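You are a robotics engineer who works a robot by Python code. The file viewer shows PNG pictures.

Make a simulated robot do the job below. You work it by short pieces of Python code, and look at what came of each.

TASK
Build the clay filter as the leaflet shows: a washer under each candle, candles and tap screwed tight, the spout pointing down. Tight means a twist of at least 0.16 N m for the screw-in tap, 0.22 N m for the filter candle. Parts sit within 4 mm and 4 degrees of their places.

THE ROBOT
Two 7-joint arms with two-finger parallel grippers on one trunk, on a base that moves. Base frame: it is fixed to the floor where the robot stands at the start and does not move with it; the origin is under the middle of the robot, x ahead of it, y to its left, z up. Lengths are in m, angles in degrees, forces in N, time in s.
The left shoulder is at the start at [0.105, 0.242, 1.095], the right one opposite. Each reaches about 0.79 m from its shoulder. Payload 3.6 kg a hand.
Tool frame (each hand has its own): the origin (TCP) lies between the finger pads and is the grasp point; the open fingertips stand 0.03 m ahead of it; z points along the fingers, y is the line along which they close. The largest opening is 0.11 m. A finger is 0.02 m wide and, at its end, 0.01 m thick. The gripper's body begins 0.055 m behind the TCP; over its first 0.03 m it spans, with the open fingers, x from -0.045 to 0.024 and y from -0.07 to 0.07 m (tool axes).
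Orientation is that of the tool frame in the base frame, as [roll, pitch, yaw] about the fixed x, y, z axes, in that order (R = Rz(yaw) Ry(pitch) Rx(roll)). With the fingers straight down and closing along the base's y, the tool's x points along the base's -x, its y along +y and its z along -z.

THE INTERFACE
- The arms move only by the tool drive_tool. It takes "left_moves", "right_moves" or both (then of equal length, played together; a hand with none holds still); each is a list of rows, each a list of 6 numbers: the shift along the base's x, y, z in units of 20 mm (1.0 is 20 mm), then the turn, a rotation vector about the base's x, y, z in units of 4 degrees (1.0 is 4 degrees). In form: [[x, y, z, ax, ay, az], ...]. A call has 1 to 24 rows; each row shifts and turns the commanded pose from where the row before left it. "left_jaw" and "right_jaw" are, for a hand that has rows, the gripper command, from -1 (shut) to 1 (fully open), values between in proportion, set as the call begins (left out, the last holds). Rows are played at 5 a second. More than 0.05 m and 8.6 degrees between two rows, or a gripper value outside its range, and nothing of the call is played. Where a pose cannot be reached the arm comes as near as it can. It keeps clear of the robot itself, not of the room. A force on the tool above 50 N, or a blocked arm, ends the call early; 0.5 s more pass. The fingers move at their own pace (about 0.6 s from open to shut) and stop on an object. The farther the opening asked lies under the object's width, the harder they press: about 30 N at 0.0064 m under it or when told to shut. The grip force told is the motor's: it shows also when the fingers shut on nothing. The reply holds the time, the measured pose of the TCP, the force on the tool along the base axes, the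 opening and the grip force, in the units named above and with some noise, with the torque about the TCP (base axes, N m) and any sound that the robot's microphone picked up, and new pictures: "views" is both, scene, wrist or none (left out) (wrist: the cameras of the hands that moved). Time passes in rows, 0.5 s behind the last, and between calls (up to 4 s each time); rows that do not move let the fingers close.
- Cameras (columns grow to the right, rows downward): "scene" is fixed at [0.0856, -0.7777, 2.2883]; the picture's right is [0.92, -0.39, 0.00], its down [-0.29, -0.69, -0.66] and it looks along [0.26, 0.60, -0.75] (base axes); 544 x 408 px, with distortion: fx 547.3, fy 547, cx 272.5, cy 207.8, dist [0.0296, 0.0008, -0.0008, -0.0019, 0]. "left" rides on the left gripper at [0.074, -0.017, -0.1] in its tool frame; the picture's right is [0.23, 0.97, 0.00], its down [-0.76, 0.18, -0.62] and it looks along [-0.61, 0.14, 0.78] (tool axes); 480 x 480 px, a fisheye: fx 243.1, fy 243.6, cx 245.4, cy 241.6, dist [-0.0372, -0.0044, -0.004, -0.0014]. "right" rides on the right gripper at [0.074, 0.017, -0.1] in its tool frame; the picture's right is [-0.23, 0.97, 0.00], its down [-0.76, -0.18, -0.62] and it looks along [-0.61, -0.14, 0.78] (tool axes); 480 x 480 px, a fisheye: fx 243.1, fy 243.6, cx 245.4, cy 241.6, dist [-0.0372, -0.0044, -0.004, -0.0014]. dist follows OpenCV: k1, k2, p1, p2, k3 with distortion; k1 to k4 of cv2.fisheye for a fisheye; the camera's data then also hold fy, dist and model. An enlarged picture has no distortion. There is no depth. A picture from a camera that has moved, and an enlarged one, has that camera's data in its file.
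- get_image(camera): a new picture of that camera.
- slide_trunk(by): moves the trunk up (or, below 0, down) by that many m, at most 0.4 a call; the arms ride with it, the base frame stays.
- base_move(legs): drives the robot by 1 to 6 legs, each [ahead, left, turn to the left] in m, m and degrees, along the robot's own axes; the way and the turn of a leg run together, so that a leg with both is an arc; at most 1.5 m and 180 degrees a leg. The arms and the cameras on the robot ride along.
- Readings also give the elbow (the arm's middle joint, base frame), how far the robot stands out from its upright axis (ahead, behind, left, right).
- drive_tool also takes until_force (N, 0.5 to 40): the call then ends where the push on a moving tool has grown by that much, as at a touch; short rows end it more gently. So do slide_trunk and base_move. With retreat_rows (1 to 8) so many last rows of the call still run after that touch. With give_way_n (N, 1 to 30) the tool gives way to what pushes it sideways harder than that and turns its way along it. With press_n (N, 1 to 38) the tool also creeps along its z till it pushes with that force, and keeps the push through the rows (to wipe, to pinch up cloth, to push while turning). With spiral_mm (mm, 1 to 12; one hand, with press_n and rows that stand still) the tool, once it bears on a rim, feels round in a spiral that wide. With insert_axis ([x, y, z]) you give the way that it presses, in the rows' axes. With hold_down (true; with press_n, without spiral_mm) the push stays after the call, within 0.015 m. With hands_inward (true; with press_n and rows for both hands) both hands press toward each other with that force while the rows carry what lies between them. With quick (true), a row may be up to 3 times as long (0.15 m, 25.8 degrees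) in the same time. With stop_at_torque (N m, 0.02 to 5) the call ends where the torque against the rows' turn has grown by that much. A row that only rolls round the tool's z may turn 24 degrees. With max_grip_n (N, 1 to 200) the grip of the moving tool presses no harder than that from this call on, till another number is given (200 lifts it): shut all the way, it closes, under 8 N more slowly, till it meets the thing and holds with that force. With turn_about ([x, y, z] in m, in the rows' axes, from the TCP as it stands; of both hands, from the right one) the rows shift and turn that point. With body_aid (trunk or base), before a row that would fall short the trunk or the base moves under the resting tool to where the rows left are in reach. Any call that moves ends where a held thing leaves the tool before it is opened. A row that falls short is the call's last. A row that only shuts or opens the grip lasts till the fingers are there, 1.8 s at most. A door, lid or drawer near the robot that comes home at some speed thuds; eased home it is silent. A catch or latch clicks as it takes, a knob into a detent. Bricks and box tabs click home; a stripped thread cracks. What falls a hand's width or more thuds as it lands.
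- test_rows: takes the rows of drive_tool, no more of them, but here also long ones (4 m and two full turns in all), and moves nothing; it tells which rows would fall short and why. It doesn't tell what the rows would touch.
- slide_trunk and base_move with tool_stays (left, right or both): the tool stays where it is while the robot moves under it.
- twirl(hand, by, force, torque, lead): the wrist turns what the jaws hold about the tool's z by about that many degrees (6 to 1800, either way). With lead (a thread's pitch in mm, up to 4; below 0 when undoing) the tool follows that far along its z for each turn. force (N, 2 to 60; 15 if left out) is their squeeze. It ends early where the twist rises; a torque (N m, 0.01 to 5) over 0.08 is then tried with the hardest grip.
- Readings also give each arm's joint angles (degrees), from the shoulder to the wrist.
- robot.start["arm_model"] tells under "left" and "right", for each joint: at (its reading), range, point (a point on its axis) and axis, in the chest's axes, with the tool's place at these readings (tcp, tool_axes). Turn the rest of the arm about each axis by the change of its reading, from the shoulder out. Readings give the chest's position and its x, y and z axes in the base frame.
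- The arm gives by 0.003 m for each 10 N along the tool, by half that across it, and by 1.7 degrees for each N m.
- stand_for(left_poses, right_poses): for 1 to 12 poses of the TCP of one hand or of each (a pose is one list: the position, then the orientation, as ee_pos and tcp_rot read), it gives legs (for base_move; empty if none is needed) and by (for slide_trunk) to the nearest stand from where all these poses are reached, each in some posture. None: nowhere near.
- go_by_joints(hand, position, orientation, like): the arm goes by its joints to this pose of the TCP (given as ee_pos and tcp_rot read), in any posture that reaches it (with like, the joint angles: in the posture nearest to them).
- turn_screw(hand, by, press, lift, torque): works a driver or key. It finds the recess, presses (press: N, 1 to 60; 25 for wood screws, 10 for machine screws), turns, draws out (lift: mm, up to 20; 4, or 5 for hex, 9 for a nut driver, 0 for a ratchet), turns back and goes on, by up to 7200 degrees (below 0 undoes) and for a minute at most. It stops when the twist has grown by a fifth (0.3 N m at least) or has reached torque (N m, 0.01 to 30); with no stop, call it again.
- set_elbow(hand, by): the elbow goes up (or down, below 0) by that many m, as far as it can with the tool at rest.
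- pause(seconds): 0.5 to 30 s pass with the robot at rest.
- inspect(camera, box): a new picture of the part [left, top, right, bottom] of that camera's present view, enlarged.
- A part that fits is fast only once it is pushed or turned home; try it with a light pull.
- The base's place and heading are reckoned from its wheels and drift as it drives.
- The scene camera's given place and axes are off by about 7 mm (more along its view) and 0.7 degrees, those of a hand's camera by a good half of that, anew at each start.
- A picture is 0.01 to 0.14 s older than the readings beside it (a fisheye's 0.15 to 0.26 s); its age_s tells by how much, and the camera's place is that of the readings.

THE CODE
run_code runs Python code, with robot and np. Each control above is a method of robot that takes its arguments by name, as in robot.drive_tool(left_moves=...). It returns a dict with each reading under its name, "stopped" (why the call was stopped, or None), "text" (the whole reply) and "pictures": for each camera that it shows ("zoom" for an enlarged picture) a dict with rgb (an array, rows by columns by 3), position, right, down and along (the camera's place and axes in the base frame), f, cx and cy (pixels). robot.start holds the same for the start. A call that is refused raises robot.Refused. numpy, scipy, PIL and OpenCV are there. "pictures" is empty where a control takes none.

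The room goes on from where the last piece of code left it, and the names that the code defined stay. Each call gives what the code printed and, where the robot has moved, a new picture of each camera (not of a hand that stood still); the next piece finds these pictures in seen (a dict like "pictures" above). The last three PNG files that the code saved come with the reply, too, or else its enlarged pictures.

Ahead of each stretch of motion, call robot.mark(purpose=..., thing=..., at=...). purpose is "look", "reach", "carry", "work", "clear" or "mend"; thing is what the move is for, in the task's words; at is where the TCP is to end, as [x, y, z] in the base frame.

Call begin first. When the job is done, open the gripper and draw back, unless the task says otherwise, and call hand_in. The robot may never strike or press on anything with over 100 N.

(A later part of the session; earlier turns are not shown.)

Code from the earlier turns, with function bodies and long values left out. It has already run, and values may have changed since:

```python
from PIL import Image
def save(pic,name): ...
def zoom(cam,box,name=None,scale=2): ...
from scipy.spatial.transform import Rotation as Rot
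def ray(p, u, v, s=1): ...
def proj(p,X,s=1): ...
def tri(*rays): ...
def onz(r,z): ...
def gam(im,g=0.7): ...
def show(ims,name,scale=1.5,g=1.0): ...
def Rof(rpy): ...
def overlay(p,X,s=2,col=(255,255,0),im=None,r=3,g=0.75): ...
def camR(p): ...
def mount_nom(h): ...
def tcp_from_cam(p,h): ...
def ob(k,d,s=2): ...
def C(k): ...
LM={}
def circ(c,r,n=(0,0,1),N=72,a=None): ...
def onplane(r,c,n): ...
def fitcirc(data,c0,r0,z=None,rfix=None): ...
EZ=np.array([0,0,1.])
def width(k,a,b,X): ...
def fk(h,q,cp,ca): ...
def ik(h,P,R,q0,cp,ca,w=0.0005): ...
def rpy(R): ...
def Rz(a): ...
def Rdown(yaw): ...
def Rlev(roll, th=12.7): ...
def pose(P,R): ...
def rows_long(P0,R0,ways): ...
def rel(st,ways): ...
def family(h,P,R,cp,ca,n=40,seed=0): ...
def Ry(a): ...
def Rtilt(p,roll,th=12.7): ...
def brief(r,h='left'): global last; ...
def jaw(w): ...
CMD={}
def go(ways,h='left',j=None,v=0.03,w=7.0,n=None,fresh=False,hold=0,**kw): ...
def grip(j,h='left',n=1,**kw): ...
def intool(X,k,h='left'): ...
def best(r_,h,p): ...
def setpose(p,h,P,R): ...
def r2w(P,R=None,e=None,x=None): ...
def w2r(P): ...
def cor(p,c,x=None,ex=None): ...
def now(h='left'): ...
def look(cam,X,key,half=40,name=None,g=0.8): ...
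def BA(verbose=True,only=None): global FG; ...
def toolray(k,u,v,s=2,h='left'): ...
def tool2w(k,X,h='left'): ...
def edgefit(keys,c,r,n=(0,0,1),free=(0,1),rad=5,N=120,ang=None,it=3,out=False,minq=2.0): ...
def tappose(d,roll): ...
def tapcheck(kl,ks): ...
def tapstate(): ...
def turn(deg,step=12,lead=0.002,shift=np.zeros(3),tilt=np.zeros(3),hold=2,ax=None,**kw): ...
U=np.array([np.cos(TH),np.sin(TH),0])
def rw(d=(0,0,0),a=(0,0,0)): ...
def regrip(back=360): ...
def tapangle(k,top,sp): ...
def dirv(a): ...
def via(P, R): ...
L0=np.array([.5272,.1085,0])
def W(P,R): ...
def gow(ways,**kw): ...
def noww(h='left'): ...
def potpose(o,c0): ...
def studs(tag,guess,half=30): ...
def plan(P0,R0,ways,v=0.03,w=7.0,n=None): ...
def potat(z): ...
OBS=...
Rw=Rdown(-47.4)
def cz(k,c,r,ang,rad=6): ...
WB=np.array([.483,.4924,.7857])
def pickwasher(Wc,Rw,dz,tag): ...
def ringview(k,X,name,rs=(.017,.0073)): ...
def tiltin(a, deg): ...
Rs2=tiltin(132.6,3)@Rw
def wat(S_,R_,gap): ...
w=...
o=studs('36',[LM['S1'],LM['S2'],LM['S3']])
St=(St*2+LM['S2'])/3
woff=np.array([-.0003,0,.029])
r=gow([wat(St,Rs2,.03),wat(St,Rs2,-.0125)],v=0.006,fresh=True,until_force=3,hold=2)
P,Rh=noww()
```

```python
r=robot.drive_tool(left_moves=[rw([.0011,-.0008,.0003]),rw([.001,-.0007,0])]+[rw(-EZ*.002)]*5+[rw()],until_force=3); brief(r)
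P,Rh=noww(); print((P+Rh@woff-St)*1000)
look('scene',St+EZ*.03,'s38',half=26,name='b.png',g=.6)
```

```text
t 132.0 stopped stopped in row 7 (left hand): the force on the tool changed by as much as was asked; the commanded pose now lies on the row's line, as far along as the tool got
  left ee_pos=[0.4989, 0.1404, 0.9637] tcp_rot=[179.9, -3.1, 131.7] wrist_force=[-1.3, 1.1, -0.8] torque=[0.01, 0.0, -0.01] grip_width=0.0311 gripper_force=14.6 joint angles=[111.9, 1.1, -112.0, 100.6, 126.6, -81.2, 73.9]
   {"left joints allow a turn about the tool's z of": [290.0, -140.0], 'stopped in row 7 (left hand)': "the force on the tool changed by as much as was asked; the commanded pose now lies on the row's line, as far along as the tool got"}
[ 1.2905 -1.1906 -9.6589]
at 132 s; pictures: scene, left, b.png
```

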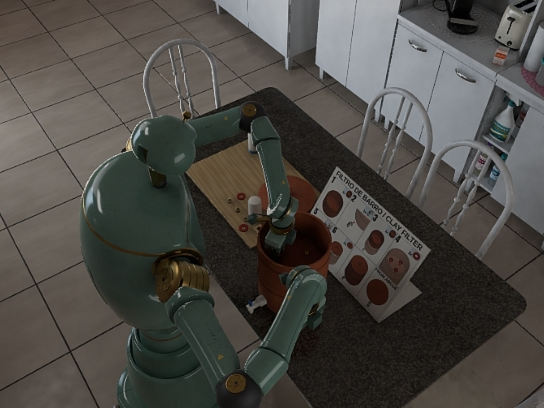

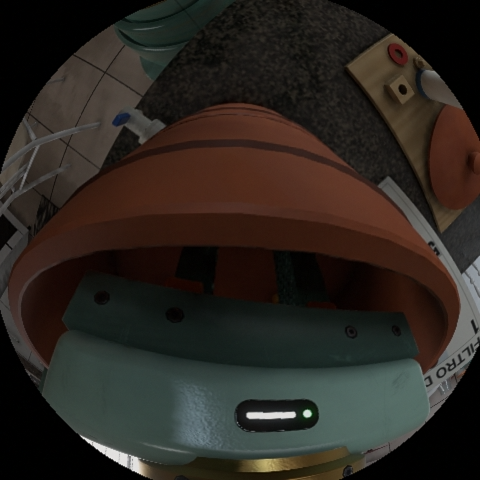

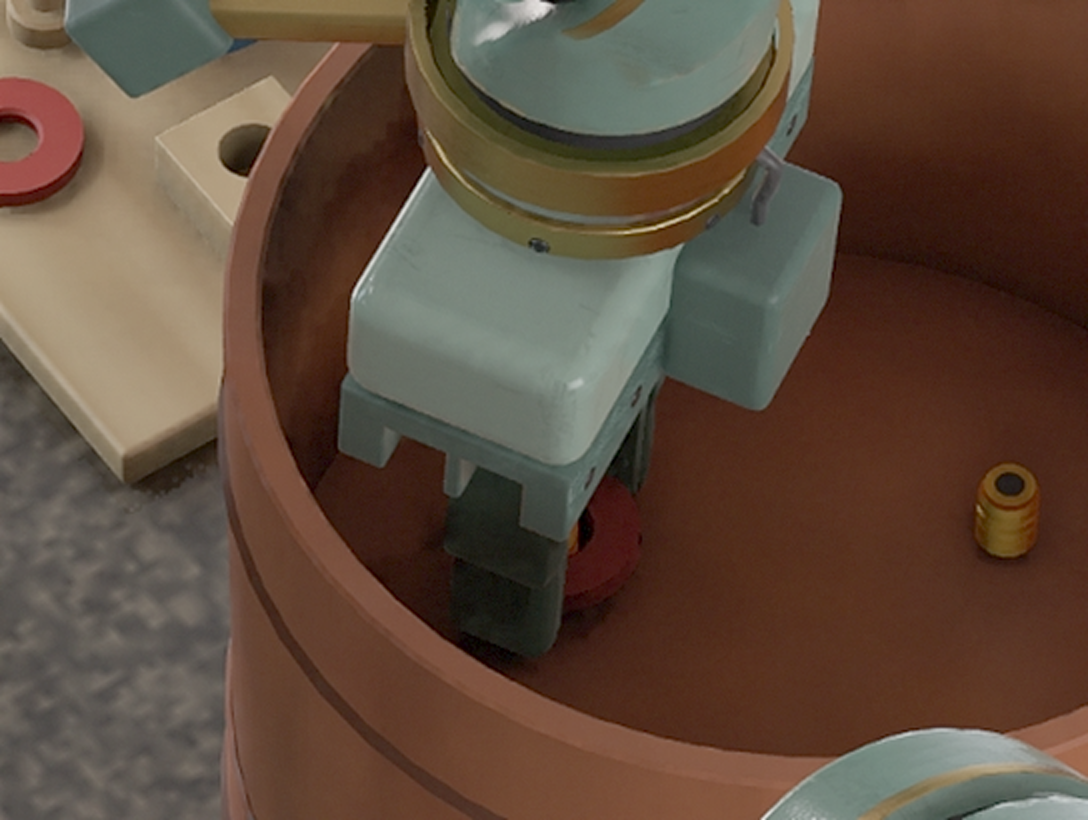

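```python
r=robot.drive_tool(left_moves=[rw([-.0004,.0004,-.002]),rw(-EZ*.0018)]); brief(r)
P,Rh=noww(); print((P+Rh@woff-St)*1000)
robot.mark(purpose='clear',thing='washer',at=w2r(P+EZ*.13).tolist())
r=grip(jaw(.046),n=1)
r=gow([(P+EZ*.065,Rh)],v=0.018,fresh=True,hold=1)
look('left',St-EZ*.01,'l39_w',half=40,name='a.png',g=.6)
look('scene',St+EZ*.03,'s39',half=26,name='b.png',g=.6)
```

```text
t 132.7 stopped None
  left ee_pos=[0.4983, 0.1424, 0.9595] tcp_rot=[179.8, -3.1, 131.9] wrist_force=[-0.9, -0.4, -0.1] torque=[0.0, 0.02, -0.01] grip_width=0.0311 gripper_force=14.6 joint angles=[111.6, 1.1, -112.3, 100.8, 125.9, -80.9, 74.1]
   {"left joints allow a turn about the tool's z of": [290.0, -140.0]}
[  1.0057  -0.0654 -13.5736]
t 133.4 stopped None
  left ee_pos=[0.4981, 0.1423, 0.9596] tcp_rot=[179.8, -3.1, 131.9] wrist_force=[-0.6, 0.7, 0.1] torque=[0.04, 0.0, -0.02] grip_width=0.046 gripper_force=0.1 joint angles=[111.6, 1.1, -112.3, 100.8, 126.0, -80.9, 74.1]
   {'left_mean force': [-0.14, 0.21, -0.19], 'right_mean force': [-0.09, -0.05, -0.03], "left joints allow a turn about the tool's z of": [290.0, -140.0]}
t 135.2 stopped None
  left ee_pos=[0.4983, 0.1416, 1.0255] tcp_rot=[179.8, -3.1, 131.8] wrist_force=[-0.1, 0.5, 0.6] torque=[0.0, 0.01, 0.02] grip_width=0.046 gripper_force=0.1 joint angles=[119.1, 2.6, -107.8, 101.2, 136.2, -86.3, 73.5]
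   {"left joints allow a turn about the tool's z of": [290.0, -130.0]}
  err mm: read [0.1 0.3 0.1] cam [-0.4 -1.6  1.1] deg [ 0.04  0.09 -0.04]
at 135 s; pictures: scene, left, a.png, b.png
```

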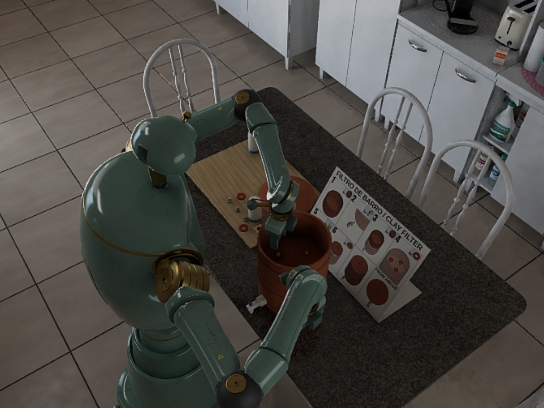

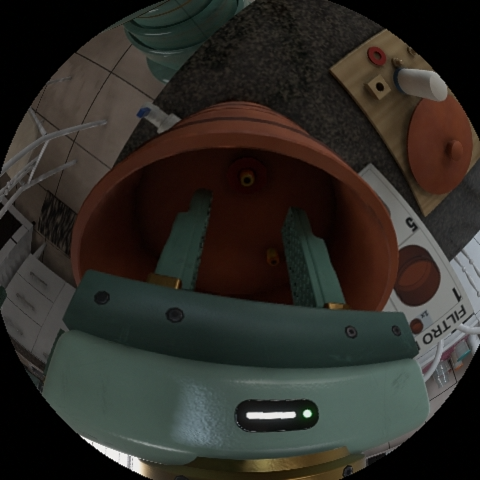

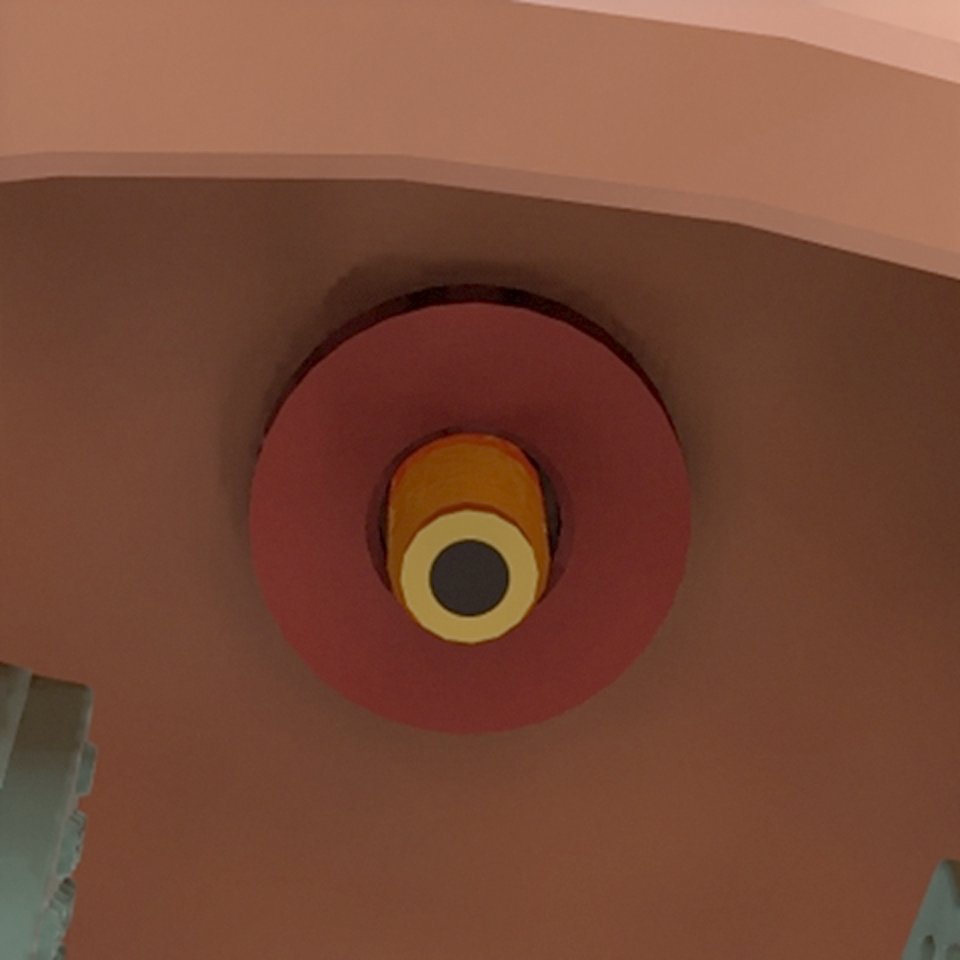

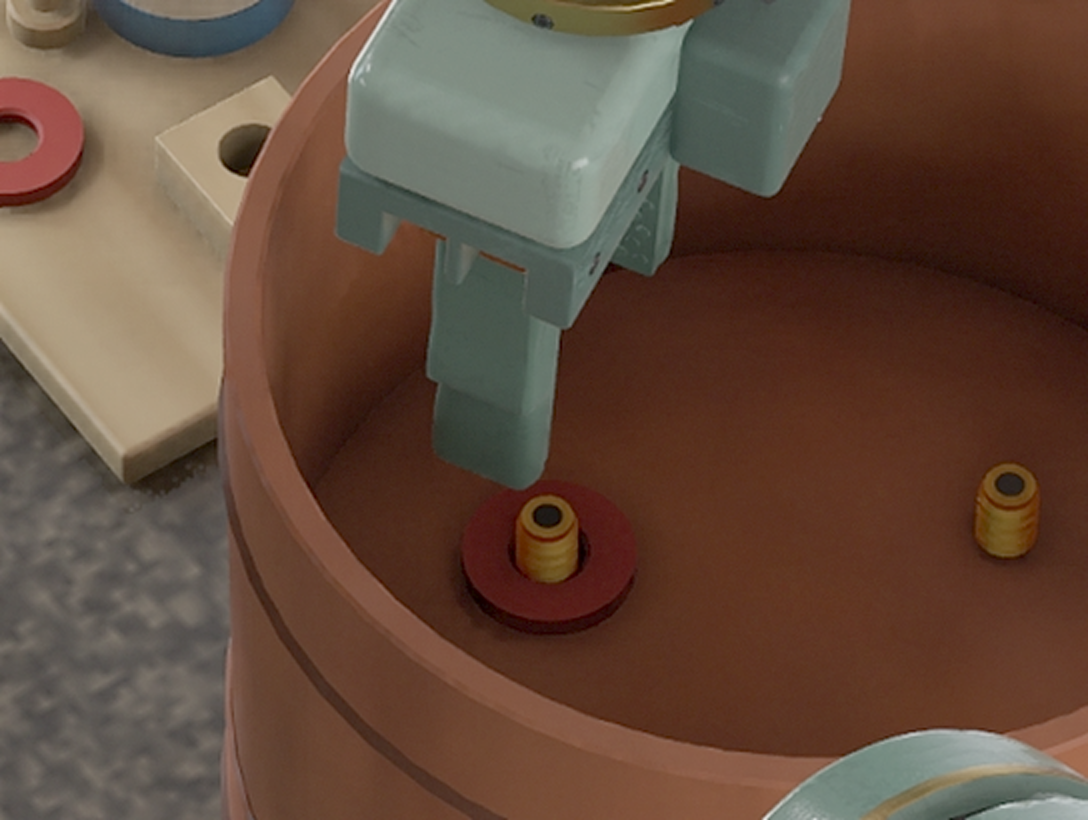

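```python
ob('l39_w',{'S2':(469,578)})
edgefit(['l39_w','s39'],[.4939,.147,.9335],.017,free=(0,1,2,3),ang={'l39_w':[(-130,50)],'s39':[(-10,90)]},rad=5,minq=.5)
WA=np.array([.5192,.5536,.7778]); Rw=Rdown(-107.4)
P,Rh=r2w(*CMD['left'])
robot.mark(purpose='reach',thing='washer',at=w2r([WA[0],WA[1],.8035]).tolist())
w=[(P+EZ*.06+[0,.01,0],Rh),([.50,.29,1.095],Rdown(-65)),([.515,.51,.97],Rdown(-100)),([WA[0],WA[1],.89],Rw),([WA[0],WA[1],.826],Rw)]
r=gow(w,n=22,hold=2)
look('left',WA,'l40_w',half=60)
def ringfit(k,Wc,yaw): return edgefit([k],Wc,.017,free=(0,1,3),ang=[(yaw-75,yaw+95)],rad=10,it=4)
a=ringfit('l40_w',WA,-107.4); print(noww()[0])
Image.fromarray(overlay(C('l40_w'),circ(a[:3],a[3],N=36),r=1)).save('a.png')
```

```text
fit [0.4945 0.1463 0.9342 0.0168] n 93 med 0.04
t 140.1 stopped None
  left ee_pos=[0.5261, 0.5501, 0.8266] tcp_rot=[180.0, -0.3, 72.2] wrist_force=[0.2, 0.5, -0.1] torque=[-0.01, -0.03, 0.01] grip_width=0.046 gripper_force=0.0 joint angles=[80.8, 74.5, -106.7, 115.8, 90.2, -74.1, -34.9]
   {'left_mean force': [-0.07, 0.14, -0.3], 'right_mean force': [0.24, -0.13, 0.21], "left joints allow a turn about the tool's z of": [130.0, -200.0]}
  err mm: read [-0.4  1.1  0.6] cam [-2.   0.5  1.4] deg [ 0.16 -0.1   0.15]
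fit [0.5196 0.554  0.7778 0.0169] n 57 med 0.0
[0.5184 0.5545 0.8272]
at 140 s; pictures: scene, left, a.png
```

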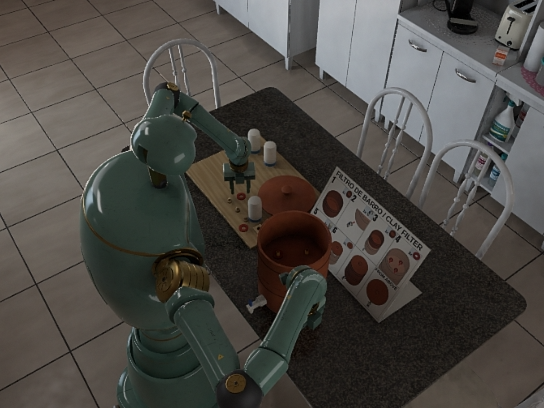

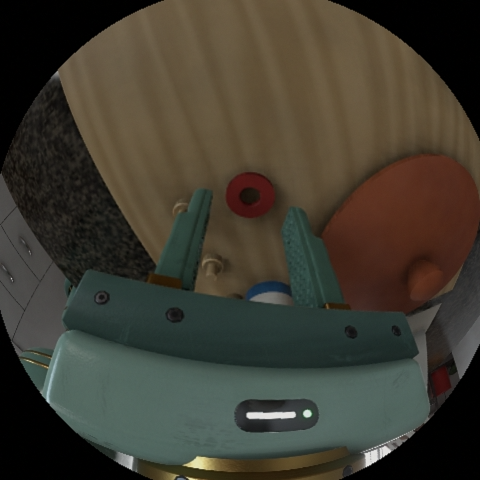

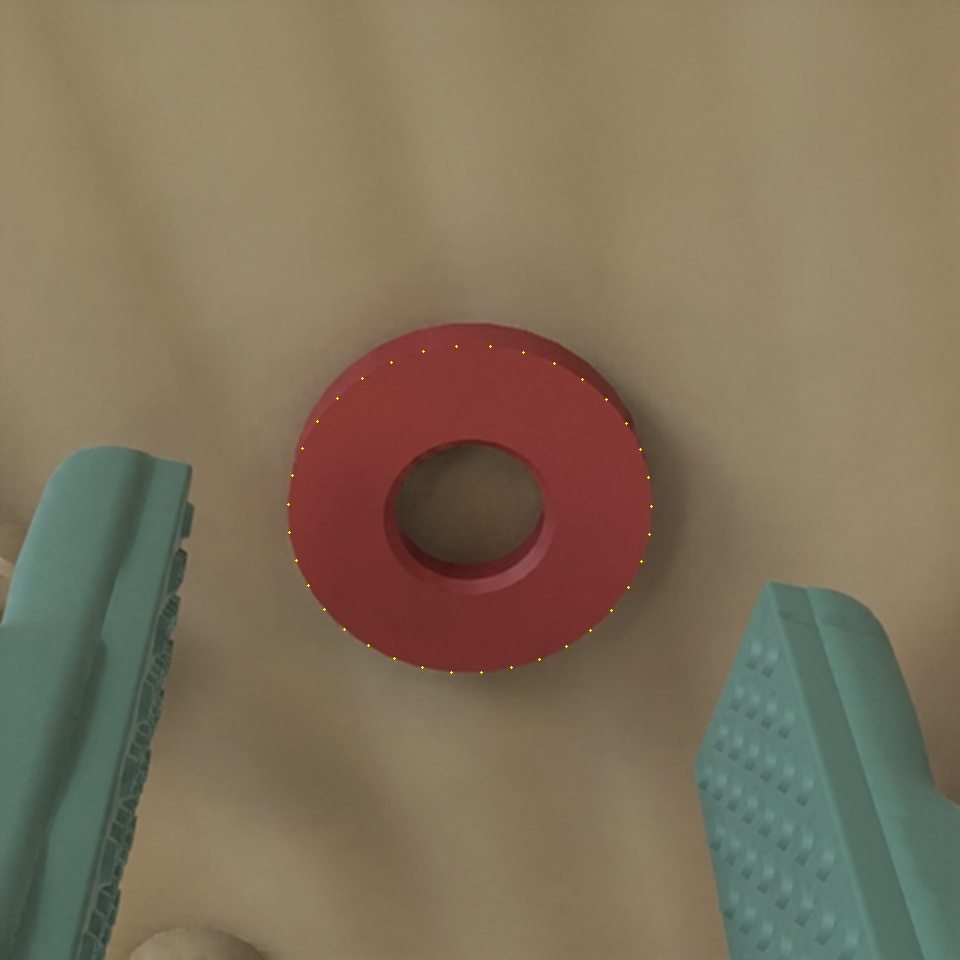

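```python
def blend(g=0.5):
    P,R=now(); CMD['left']=(CMD['left'][0]*(1-g)+P*g,CMD['left'][1])
def takewasher(Wc,Rw):
    blend()
    r=gow([([Wc[0],Wc[1],.812],Rw),([Wc[0],Wc[1],.8030],Rw)],v=0.005,until_force=3)
    print('at',noww()[0]-Wc)
    if noww()[0][2]>.8042: r=robot.drive_tool(left_moves=[rw(-EZ*(noww()[0][2]-.8033))],until_force=3); brief(r)
    r=grip(-1,n=3)
    assert 0.030<r['left_grip_width']<0.036
takewasher(np.array([.5195,.5539,.7778]),Rw)
Rs3=tiltin(252.6,4)@Rw; woff=np.array([0,0,.030])
robot.mark(purpose='carry',thing='washer',at=w2r(wat(LM['S3'],Rs3,-.013)[0]).tolist())
P,Rh=r2w(*CMD['left'])
w=[(P+EZ*.025,Rw),(P+EZ*.11,Rw),([.52,.43,1.04],Rw),([.517,.27,1.105],Rs3),wat(LM['S3']+[0,.02,0],Rs3,.12),wat(LM['S3'],Rs3,.055)]
r=gow(w,n=23,hold=1)
P,Rh=noww()
look('left',LM['S3']+EZ*.04,'l41_w',half=60); ringview('l41_w',[0,0,.0255],'a.png')
print(proj(C('l41_w'),LM['S3'],2))
o=studs('41',[LM['S1'],LM['S2'],LM['S3']])
```

```text
t 141.8 stopped None
  left ee_pos=[0.5259, 0.5492, 0.8009] tcp_rot=[180.0, -0.2, 72.2] wrist_force=[0.0, 0.5, -0.7] torque=[-0.01, 0.0, 0.01] grip_width=0.046 gripper_force=0.0 joint angles=[80.7, 71.8, -110.7, 112.8, 87.0, -69.2, -35.4]
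   {"left joints allow a turn about the tool's z of": [130.0, -200.0]}
  err mm: read [-0.9 -0.1 -2.1] cam [-1.7 -1.  -0.4] deg [ 0.17 -0.11  0.15]
at [-0.0005 -0.0007  0.0245]
t 143.4 stopped None
  left ee_pos=[0.5259, 0.5494, 0.8012] tcp_rot=[-179.9, -0.2, 72.2] wrist_force=[-1.3, 0.1, 0.1] torque=[0.01, -0.01, -0.03] grip_width=0.0332 gripper_force=14.6 joint angles=[80.7, 71.8, -110.7, 112.6, 87.3, -69.4, -35.5]
   {'left_mean force': [-0.7, 0.24, 1.0], 'right_mean force': [0.03, 0.12, -0.03], "left joints allow a turn about the tool's z of": [130.0, -200.0]}
t 148.4 stopped None
  left ee_pos=[0.5148, 0.0553, 1.0296] tcp_rot=[-180.0, 4.0, 71.9] wrist_force=[-0.3, 0.0, -0.8] torque=[-0.02, 0.0, 0.0] grip_width=0.0332 gripper_force=14.2 joint angles=[108.3, -6.8, -97.3, 84.0, 130.6, -94.3, 14.8]
   {"left joints allow a turn about the tool's z of": [220.0, -190.0]}
  err mm: read [-1.  -1.2 -0.3] cam [-1.9 -1.8 -0.5] deg [ 0.04 -0.05 -0.07]
[[473.9931 313.164 ]]
l41_s0 [186.7286 300.1741] 1028 [199.7365 288.0064]
l41_s1 [267.3917 307.433 ] 1090 [265.156  290.5864]
l41_s2 [234.4057 253.6898] 1728 [236.5865 250.9391]
at 148 s; pictures: scene, left, a.png
```

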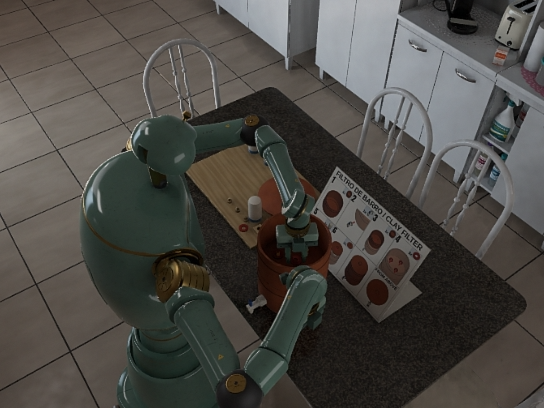

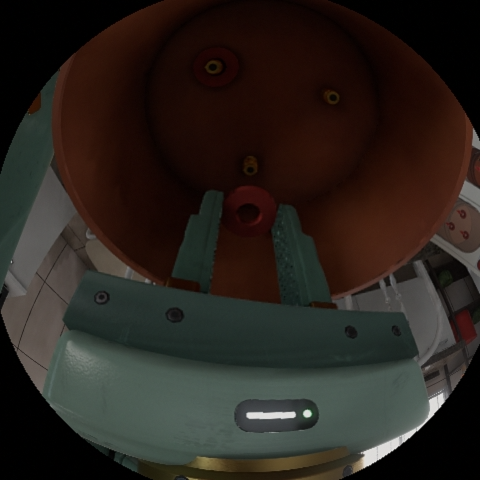

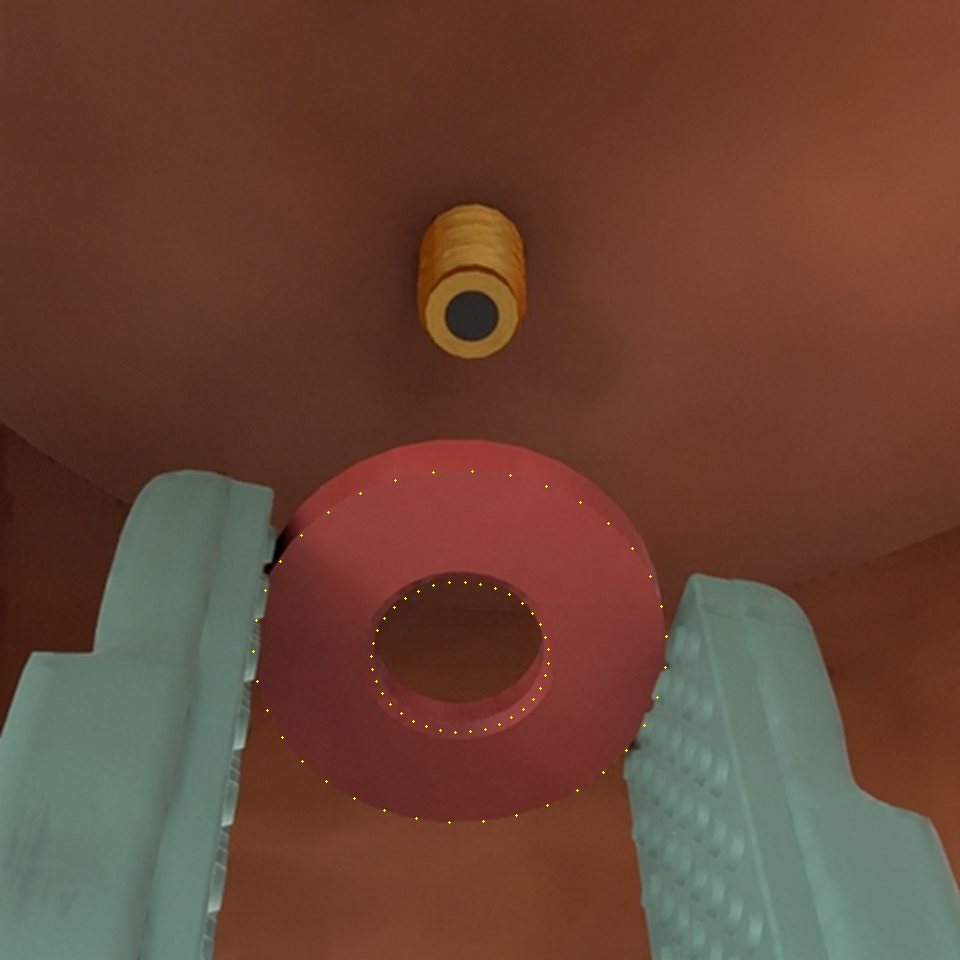

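```python
potpose(o,L0+EZ*.945)
for i in range(3): print(onz(ray(C(o[i][0]),*o[i][1]),.945)-LM[f'S{i+1}'])
St=LM['S3'].copy(); woff=np.array([0.0003,0,.0298])
blend(0.25)
r=gow([wat(St,Rs3,.003)],v=0.012,hold=2)
P,Rh=noww(); print((P+Rh@woff-St)*1000)
look('left',P+Rh@woff,'l42_w',half=45,name='a.png',g=.7); print(proj(C('l42_w'),St,2))
```

```text
stud plane centre [0.5286 0.1069 0.942 ] tilt about U,V,Z [ 0.24  0.45 -0.15]
[-0.0017 -0.0014  0.    ]
[-0.     -0.0019  0.0001]
[-0.0003 -0.0003  0.0001]
t 150.1 stopped None
  left ee_pos=[0.515, 0.0577, 0.9759] tcp_rot=[179.9, 4.0, 71.8] wrist_force=[-0.8, -0.4, 0.5] torque=[0.03, -0.01, -0.04] grip_width=0.0332 gripper_force=14.5 joint angles=[102.1, -7.2, -100.6, 84.0, 122.9, -90.0, 13.9]
   {'left_mean force': [-0.5, 0.01, -0.04], 'right_mean force': [0.01, -0.11, -0.18], "left joints allow a turn about the tool's z of": [200.0, -190.0]}
  err mm: read [-0.7  1.5 -1.8] cam [-3.3 -0.8 -0.5] deg [-0.08 -0.08 -0.14]
[-1.722  -0.3642  2.0828]
[[484.5697 494.664 ]]
at 150 s; pictures: scene, left, a.png
```

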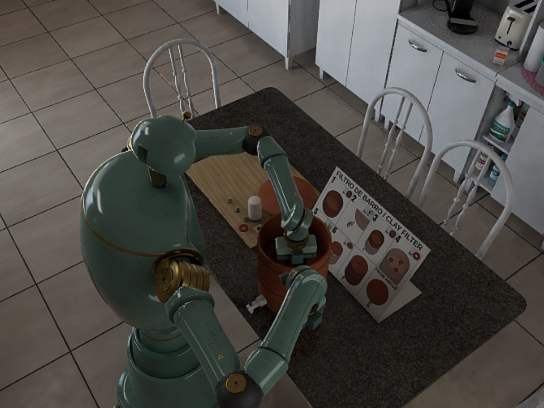

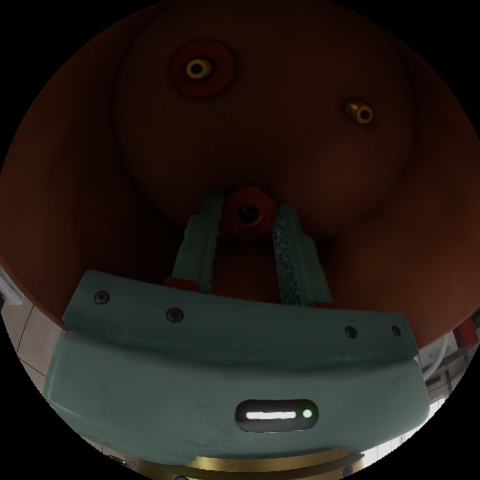

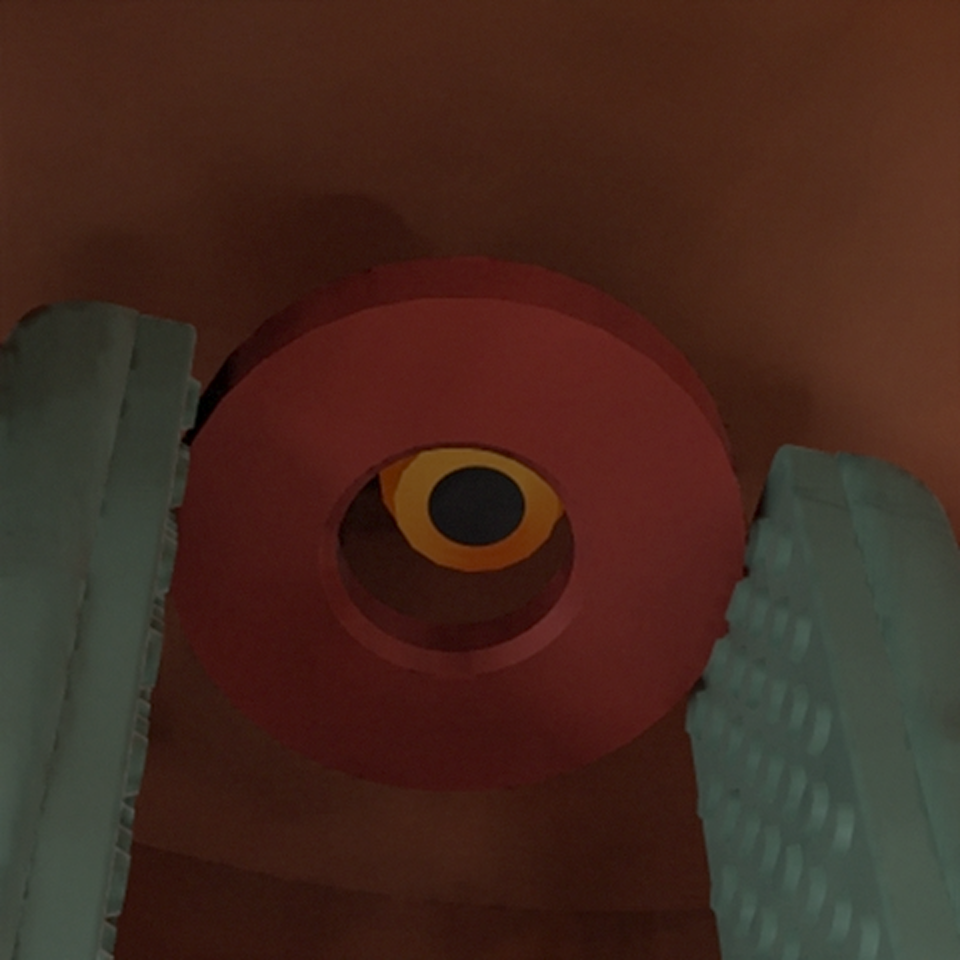

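```python
o=studs('42',[LM['S1'],LM['S2'],LM['S3']]); o[2]=('l42_w',np.array([237.8,252.3]))
c,R=potpose(o,L0+EZ*.945)
St=onz(ray(C('l42_w'),476,505,2),(c[2]+.945)/2); e=St-(P+Rh@woff); print(St,e*1000)
e[2]=0; assert np.linalg.norm(e)<.003
r=robot.drive_tool(left_moves=[rw(e*0.6)]+[rw(-EZ*.002)]*7+[rw()],until_force=3); brief(r)
P,Rh=noww(); print((P+Rh@woff-St)*1000)
look('left',P+Rh@woff,'l43_w',half=45,name='a.png',g=.7)
```

```text
l42_s0 [169.494  310.5303] 2016 [178.283  302.3554]
l42_s1 [252.6105 312.118 ] 2372 [256.7264 301.6235]
l42_s2 [215.3564 266.1102] 2705 [221.292  257.9569]
stud plane centre [0.5283 0.108  0.9451] tilt about U,V,Z [-0.09 -0.02 -0.1 ]
[0.5127 0.0583 0.945 ] [ 1.1533 -0.2769 -1.9708]
t 152.1 stopped None
  left ee_pos=[0.5175, 0.0553, 0.9627] tcp_rot=[180.0, 4.0, 71.9] wrist_force=[0.3, 0.7, -0.2] torque=[-0.01, 0.0, 0.02] grip_width=0.0332 gripper_force=14.1 joint angles=[100.5, -7.5, -101.3, 83.1, 121.2, -89.2, 13.1]
   {"left joints allow a turn about the tool's z of": [200.0, -190.0]}
[  1.5737  -0.7345 -11.3303]
at 152 s; pictures: scene, left, a.png
```

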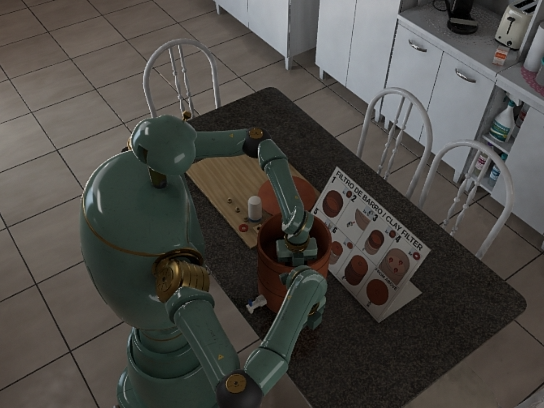

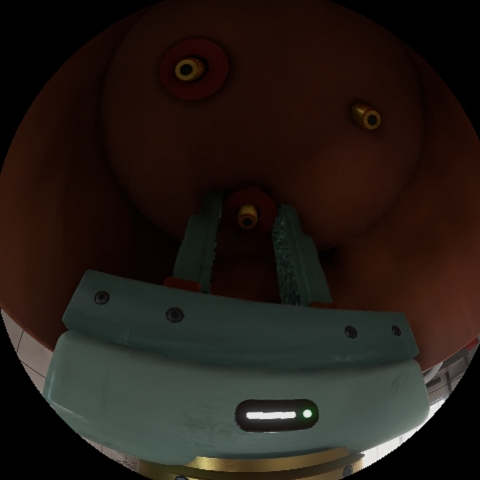

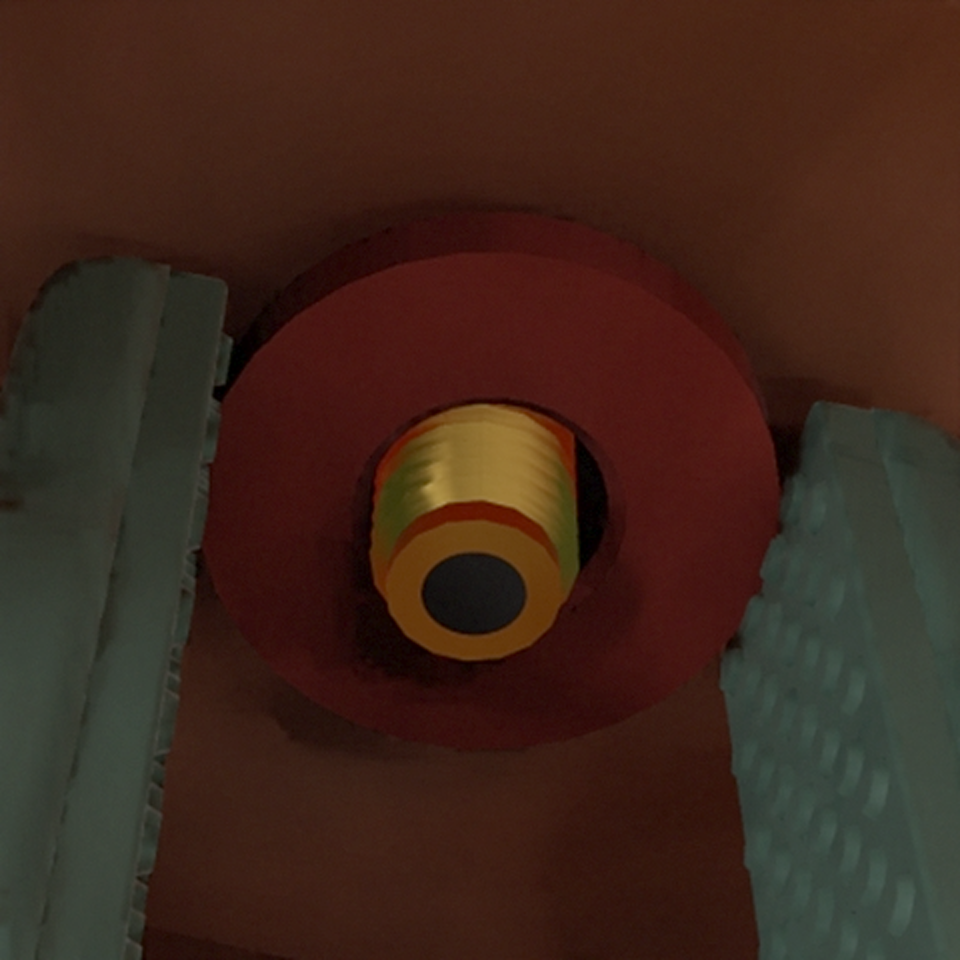

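```python
for i in range(3): OBS.append((o[i][0],f'S{i+1}',*o[i][1]))
r=robot.drive_tool(left_moves=[rw(-EZ*.0022)]); brief(r)
robot.mark(purpose='clear',thing='washer',at=w2r(P+EZ*.13).tolist())
r=grip(jaw(.046),n=1)
look('left',St-EZ*.01,'l44_w',half=45,name='b.png',g=.6)
WC=np.array([.4735,.4069,.7778]); Rw=Rdown(-160)
P,Rh=noww()
robot.mark(purpose='reach',thing='washer',at=w2r([WC[0],WC[1],.8035]).tolist())
w=[(P+EZ*.05,Rh),(P+EZ*.125+[0,.015,0],Rh),([.505,.26,1.10],Rdown(-130)),([.478,.385,1.0],Rdown(-155)),([WC[0],WC[1],.93],Rw),([WC[0],WC[1],.885],Rw)]
r=gow(w,n=21,hold=2,fresh=True)
look('left',WC,'l45_w',half=60)
a=edgefit(['l45_w'],WC,.017,free=(0,1,3),ang=[(130,290)],rad=8,it=4); print(noww()[0])
Image.fromarray(overlay(C('l45_w'),circ(a[:3],a[3],N=36),r=1)).save('a.png')
```

```text
t 152.7 stopped None
  left ee_pos=[0.5171, 0.0562, 0.96] tcp_rot=[-179.9, 3.9, 71.9] wrist_force=[-0.1, 0.4, -0.4] torque=[0.0, 0.0, -0.01] grip_width=0.0332 gripper_force=14.3 joint angles=[100.2, -7.4, -101.5, 83.0, 120.9, -89.0, 12.9]
   {"left joints allow a turn about the tool's z of": [200.0, -190.0]}
t 153.3 stopped None
  left ee_pos=[0.5156, 0.0557, 0.9618] tcp_rot=[-179.9, 3.9, 71.9] wrist_force=[0.2, -0.5, 0.2] torque=[0.0, 0.04, 0.0] grip_width=0.0461 gripper_force=0.0 joint angles=[100.3, -7.4, -101.5, 83.1, 121.0, -89.0, 13.1]
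   {'left_mean force': [-0.33, 0.09, -0.03], 'right_mean force': [0.35, 0.18, 0.39], "left joints allow a turn about the tool's z of": [200.0, -190.0]}
t 158.0 stopped None
  left ee_pos=[0.4801, 0.4033, 0.8822] tcp_rot=[179.8, 0.1, 19.5] wrist_force=[0.0, 0.7, -0.4] torque=[0.03, 0.0, -0.01] grip_width=0.0461 gripper_force=0.1 joint angles=[75.3, 58.1, -93.5, 133.2, 95.7, -98.3, -48.1]
   {'left_mean force': [0.51, 0.17, -0.22], 'right_mean force': [-0.12, -0.37, -0.12], "left joints allow a turn about the tool's z of": [120.0, -220.0]}
  err mm: read [ 0.9  0.4 -2.8] cam [-1.   0.6 -1.7] deg [-0.21  0.01  0.17]
fit [0.4733 0.4065 0.7778 0.017 ] n 54 med 0.01
[0.4735 0.407  0.883 ]
at 158 s; pictures: scene, left, b.png, a.png
```

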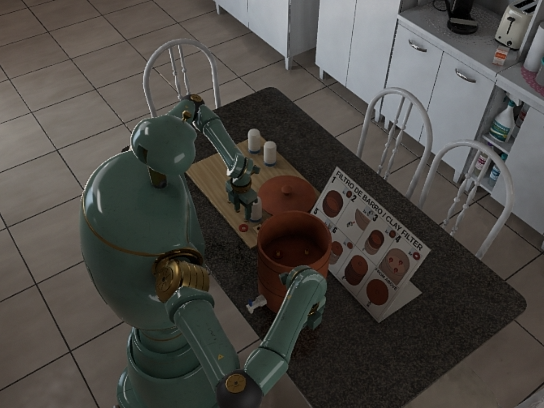

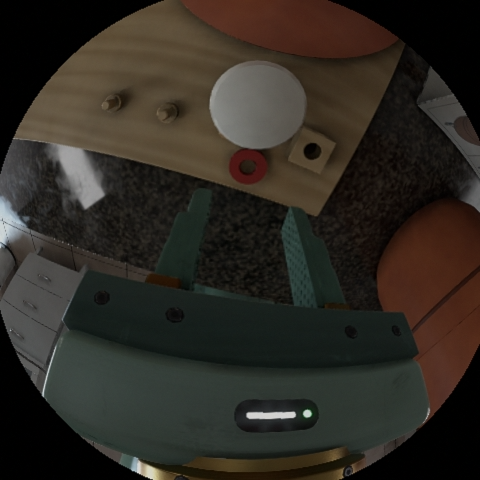

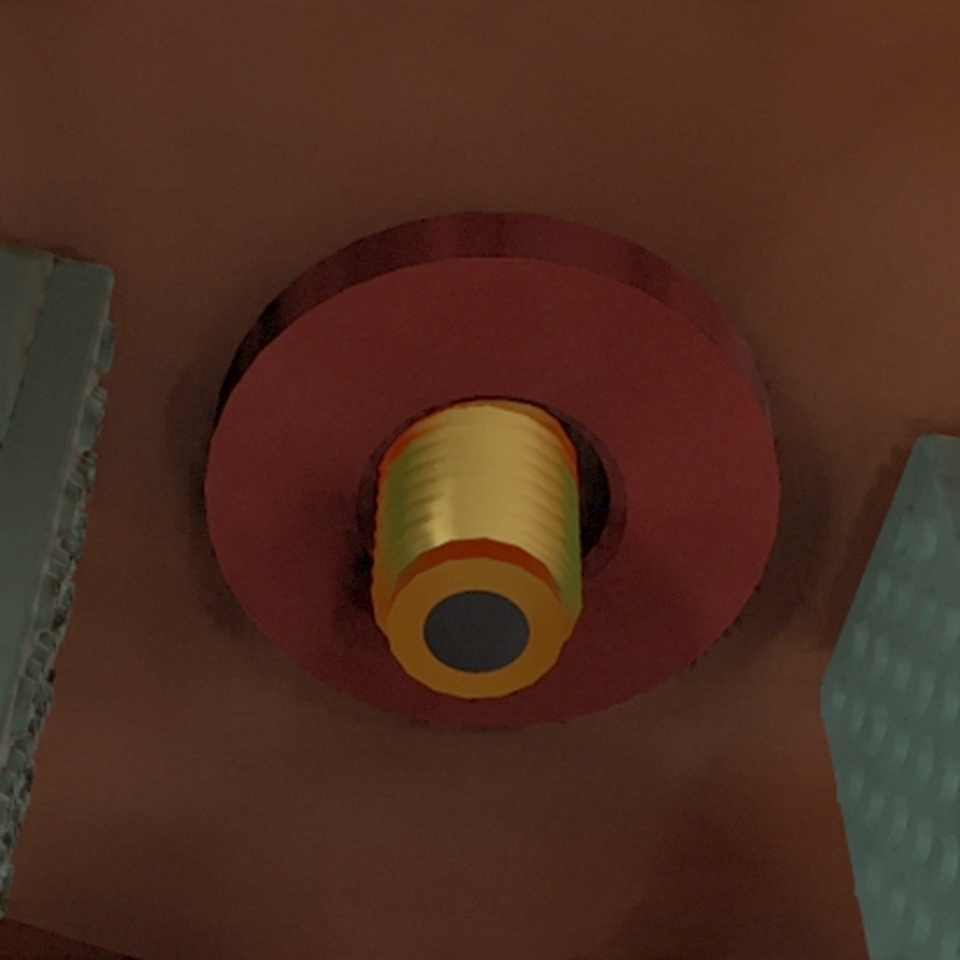

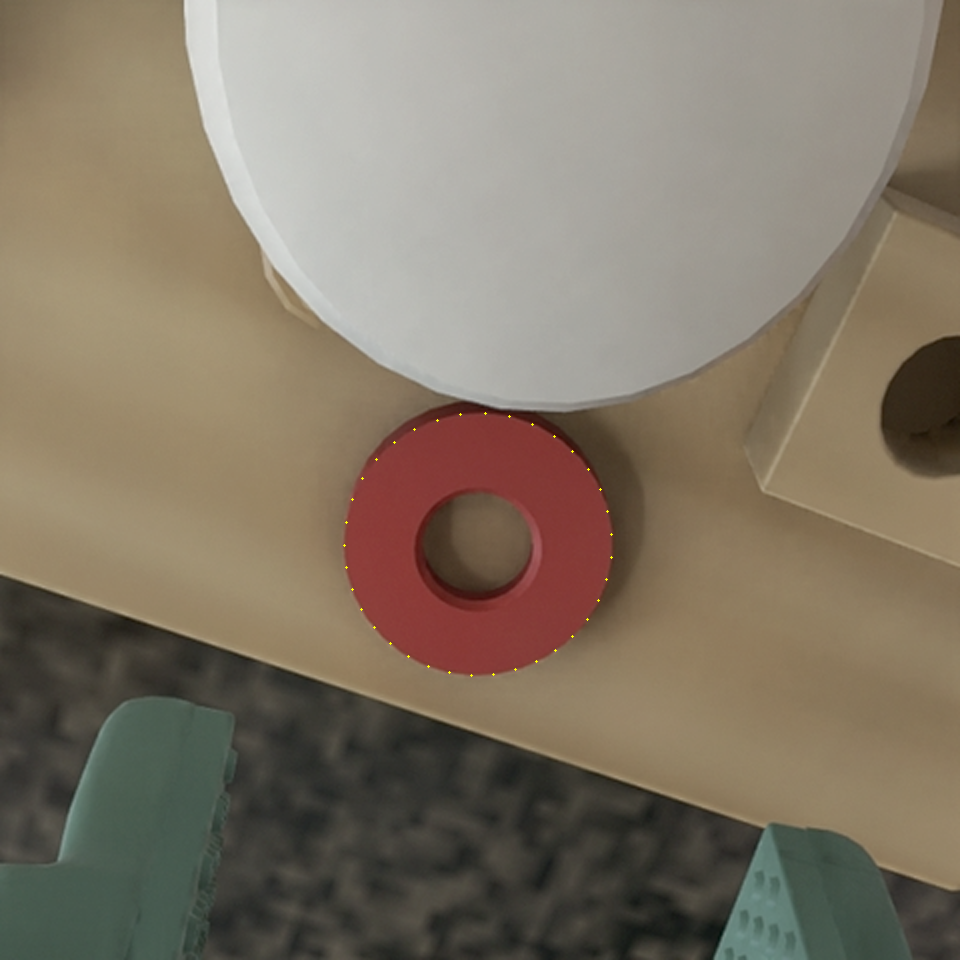

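```python
look('left',LM['c1'],'l45_c',half=60)
c1f=edgefit(['l45_c'],LM['c1'],.021,free=(0,1,3),rad=5,it=4,minq=.5)
CMD['left']=(np.r_[CMD['left'][0][:2],now()[0][2]],CMD['left'][1])
Wc=np.array([.4734,.4066,.7778])
r=gow([([Wc[0],Wc[1],.816],Rw)],v=0.02)
blend(0.5); print(noww()[0]-Wc)
r=gow([([Wc[0],Wc[1],.8033],Rw)],v=0.004,until_force=3)
print('at',noww()[0]-Wc)
if noww()[0][2]>.8042: r=robot.drive_tool(left_moves=[rw(-EZ*(noww()[0][2]-.8033))],until_force=3); brief(r)
r=grip(-1,n=3)
assert 0.030<r['left_grip_width']<0.036
Rs1=tiltin(12.6,4)@Rdown(12.6); woff=np.array([0,0,.030])
robot.mark(purpose='carry',thing='washer',at=w2r(wat(LM['S1'],Rs1,-.013)[0]).tolist())
P,Rh=r2w(*CMD['left'])
w=[(P+EZ*.03,Rw),(P+EZ*.12,Rdown(-140)),([.495,.37,1.04],Rdown(-95)),([.54,.26,1.105],Rdown(-45)),wat(LM['S1']+[-.008,.02,0],tiltin(12.6,4)@Rdown(0),.12),wat(LM['S1'],Rs1,.055)]
print(robot.test_rows(left_moves=plan(*CMD['left'],[W(*x) for x in w],n=24))['text'])
r=gow(w,v=.035,w=8.2,hold=2)
look('left',LM['S1']+EZ*.04,'l46_w',half=60); ringview('l46_w',[0,0,.0255],'a.png')
o=studs('46',[LM['S1'],LM['S2'],LM['S3']])
if all(o): potpose(o,L0+EZ*.945)
```

```text
fit [0.5308 0.4385 0.8664 0.021 ] n 106 med 0.06
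t 159.3 stopped None
  left ee_pos=[0.4804, 0.4028, 0.8153] tcp_rot=[179.8, 0.1, 19.5] wrist_force=[0.3, -0.9, -0.1] torque=[0.03, -0.01, 0.02] grip_width=0.0461 gripper_force=0.0 joint angles=[66.1, 55.2, -95.3, 125.6, 83.2, -90.7, -52.9]
   {"left joints allow a turn about the tool's z of": [120.0, -220.0]}
  err mm: read [ 1.3  0.2 -0.7] cam [-1.4  0.3 -0.3] deg [-0.19  0.02  0.08]
[-0.0002  0.      0.0382]
t 160.7 stopped None
  left ee_pos=[0.4791, 0.4035, 0.8042] tcp_rot=[179.8, 0.0, 19.5] wrist_force=[0.1, 0.2, 0.3] torque=[-0.03, 0.02, 0.02] grip_width=0.0461 gripper_force=0.1 joint angles=[64.6, 54.6, -95.5, 124.0, 81.2, -89.2, -53.9]
   {"left joints allow a turn about the tool's z of": [120.0, -220.0]}
  err mm: read [0.  0.9 0.9] cam [-2.7  0.8  0.7] deg [-0.26  0.03  0.13]
at [-0.0008  0.0003  0.0266]
t 161.2 stopped None
  left ee_pos=[0.4794, 0.4034, 0.8037] tcp_rot=[179.8, 0.0, 19.5] wrist_force=[-0.1, -0.3, 0.6] torque=[-0.02, 0.03, 0.02] grip_width=0.0461 gripper_force=0.0 joint angles=[64.6, 54.6, -95.5, 123.9, 81.1, -89.1, -54.0]
   {"left joints allow a turn about the tool's z of": [120.0, -220.0]}
t 163.1 stopped None
  left ee_pos=[0.48, 0.4026, 0.8024] tcp_rot=[179.8, 0.1, 19.5] wrist_force=[-1.7, -0.2, 0.7] torque=[0.01, 0.02, -0.02] grip_width=0.0326 gripper_force=14.5 joint angles=[64.5, 54.6, -95.5, 123.8, 81.1, -89.0, -54.2]
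   {'left_mean force': [-0.2, -0.01, 0.77], 'right_mean force': [-0.24, -0.07, 0.12], "left joints allow a turn about the tool's z of": [120.0, -220.0]}
every row is in reach
t 168.4 stopped None
  left ee_pos=[0.581, 0.1184, 1.0464] tcp_rot=[-179.9, 4.2, -170.7] wrist_force=[0.4, -0.5, 0.5] torque=[-0.02, -0.01, 0.0] grip_width=0.0326 gripper_force=14.5 joint angles=[123.2, -2.2, -114.1, 84.8, 138.8, -83.1, 116.2]
   {"left joints allow a turn about the tool's z of": [330.0, -80.0]}
t 169.1 stopped None
  left ee_pos=[0.5811, 0.1146, 1.0291] tcp_rot=[179.7, 4.0, -168.3] wrist_force=[-0.9, -0.2, 0.1] torque=[-0.02, 0.0, -0.03] grip_width=0.0326 gripper_force=14.2 joint angles=[121.5, -3.5, -115.5, 83.8, 137.4, -81.3, 118.2]
   {'left_mean force': [0.13, -0.15, -0.63], 'right_mean force': [0.09, 0.06, -0.2], "left joints allow a turn about the tool's z of": [330.0, -70.0]}
  err mm: read [ 0.7  0.3 -0.8] cam [ 0.5 -0.2 -1.2] deg [ 0.11 -0.09 -0.27]
l46_s0 [230.8729 252.4392] 1794 [242.6382 260.3683]
l46_s1 [195.2768 285.5366] 997 [203.8611 291.1264]
l46_s2 [256.5339 285.9252] 1270 [264.5416 290.9042]
stud plane centre [0.5289 0.1073 0.9447] tilt about U,V,Z [-0.36 -0.04 -0.19]
at 169 s; pictures: scene, left, a.png
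```

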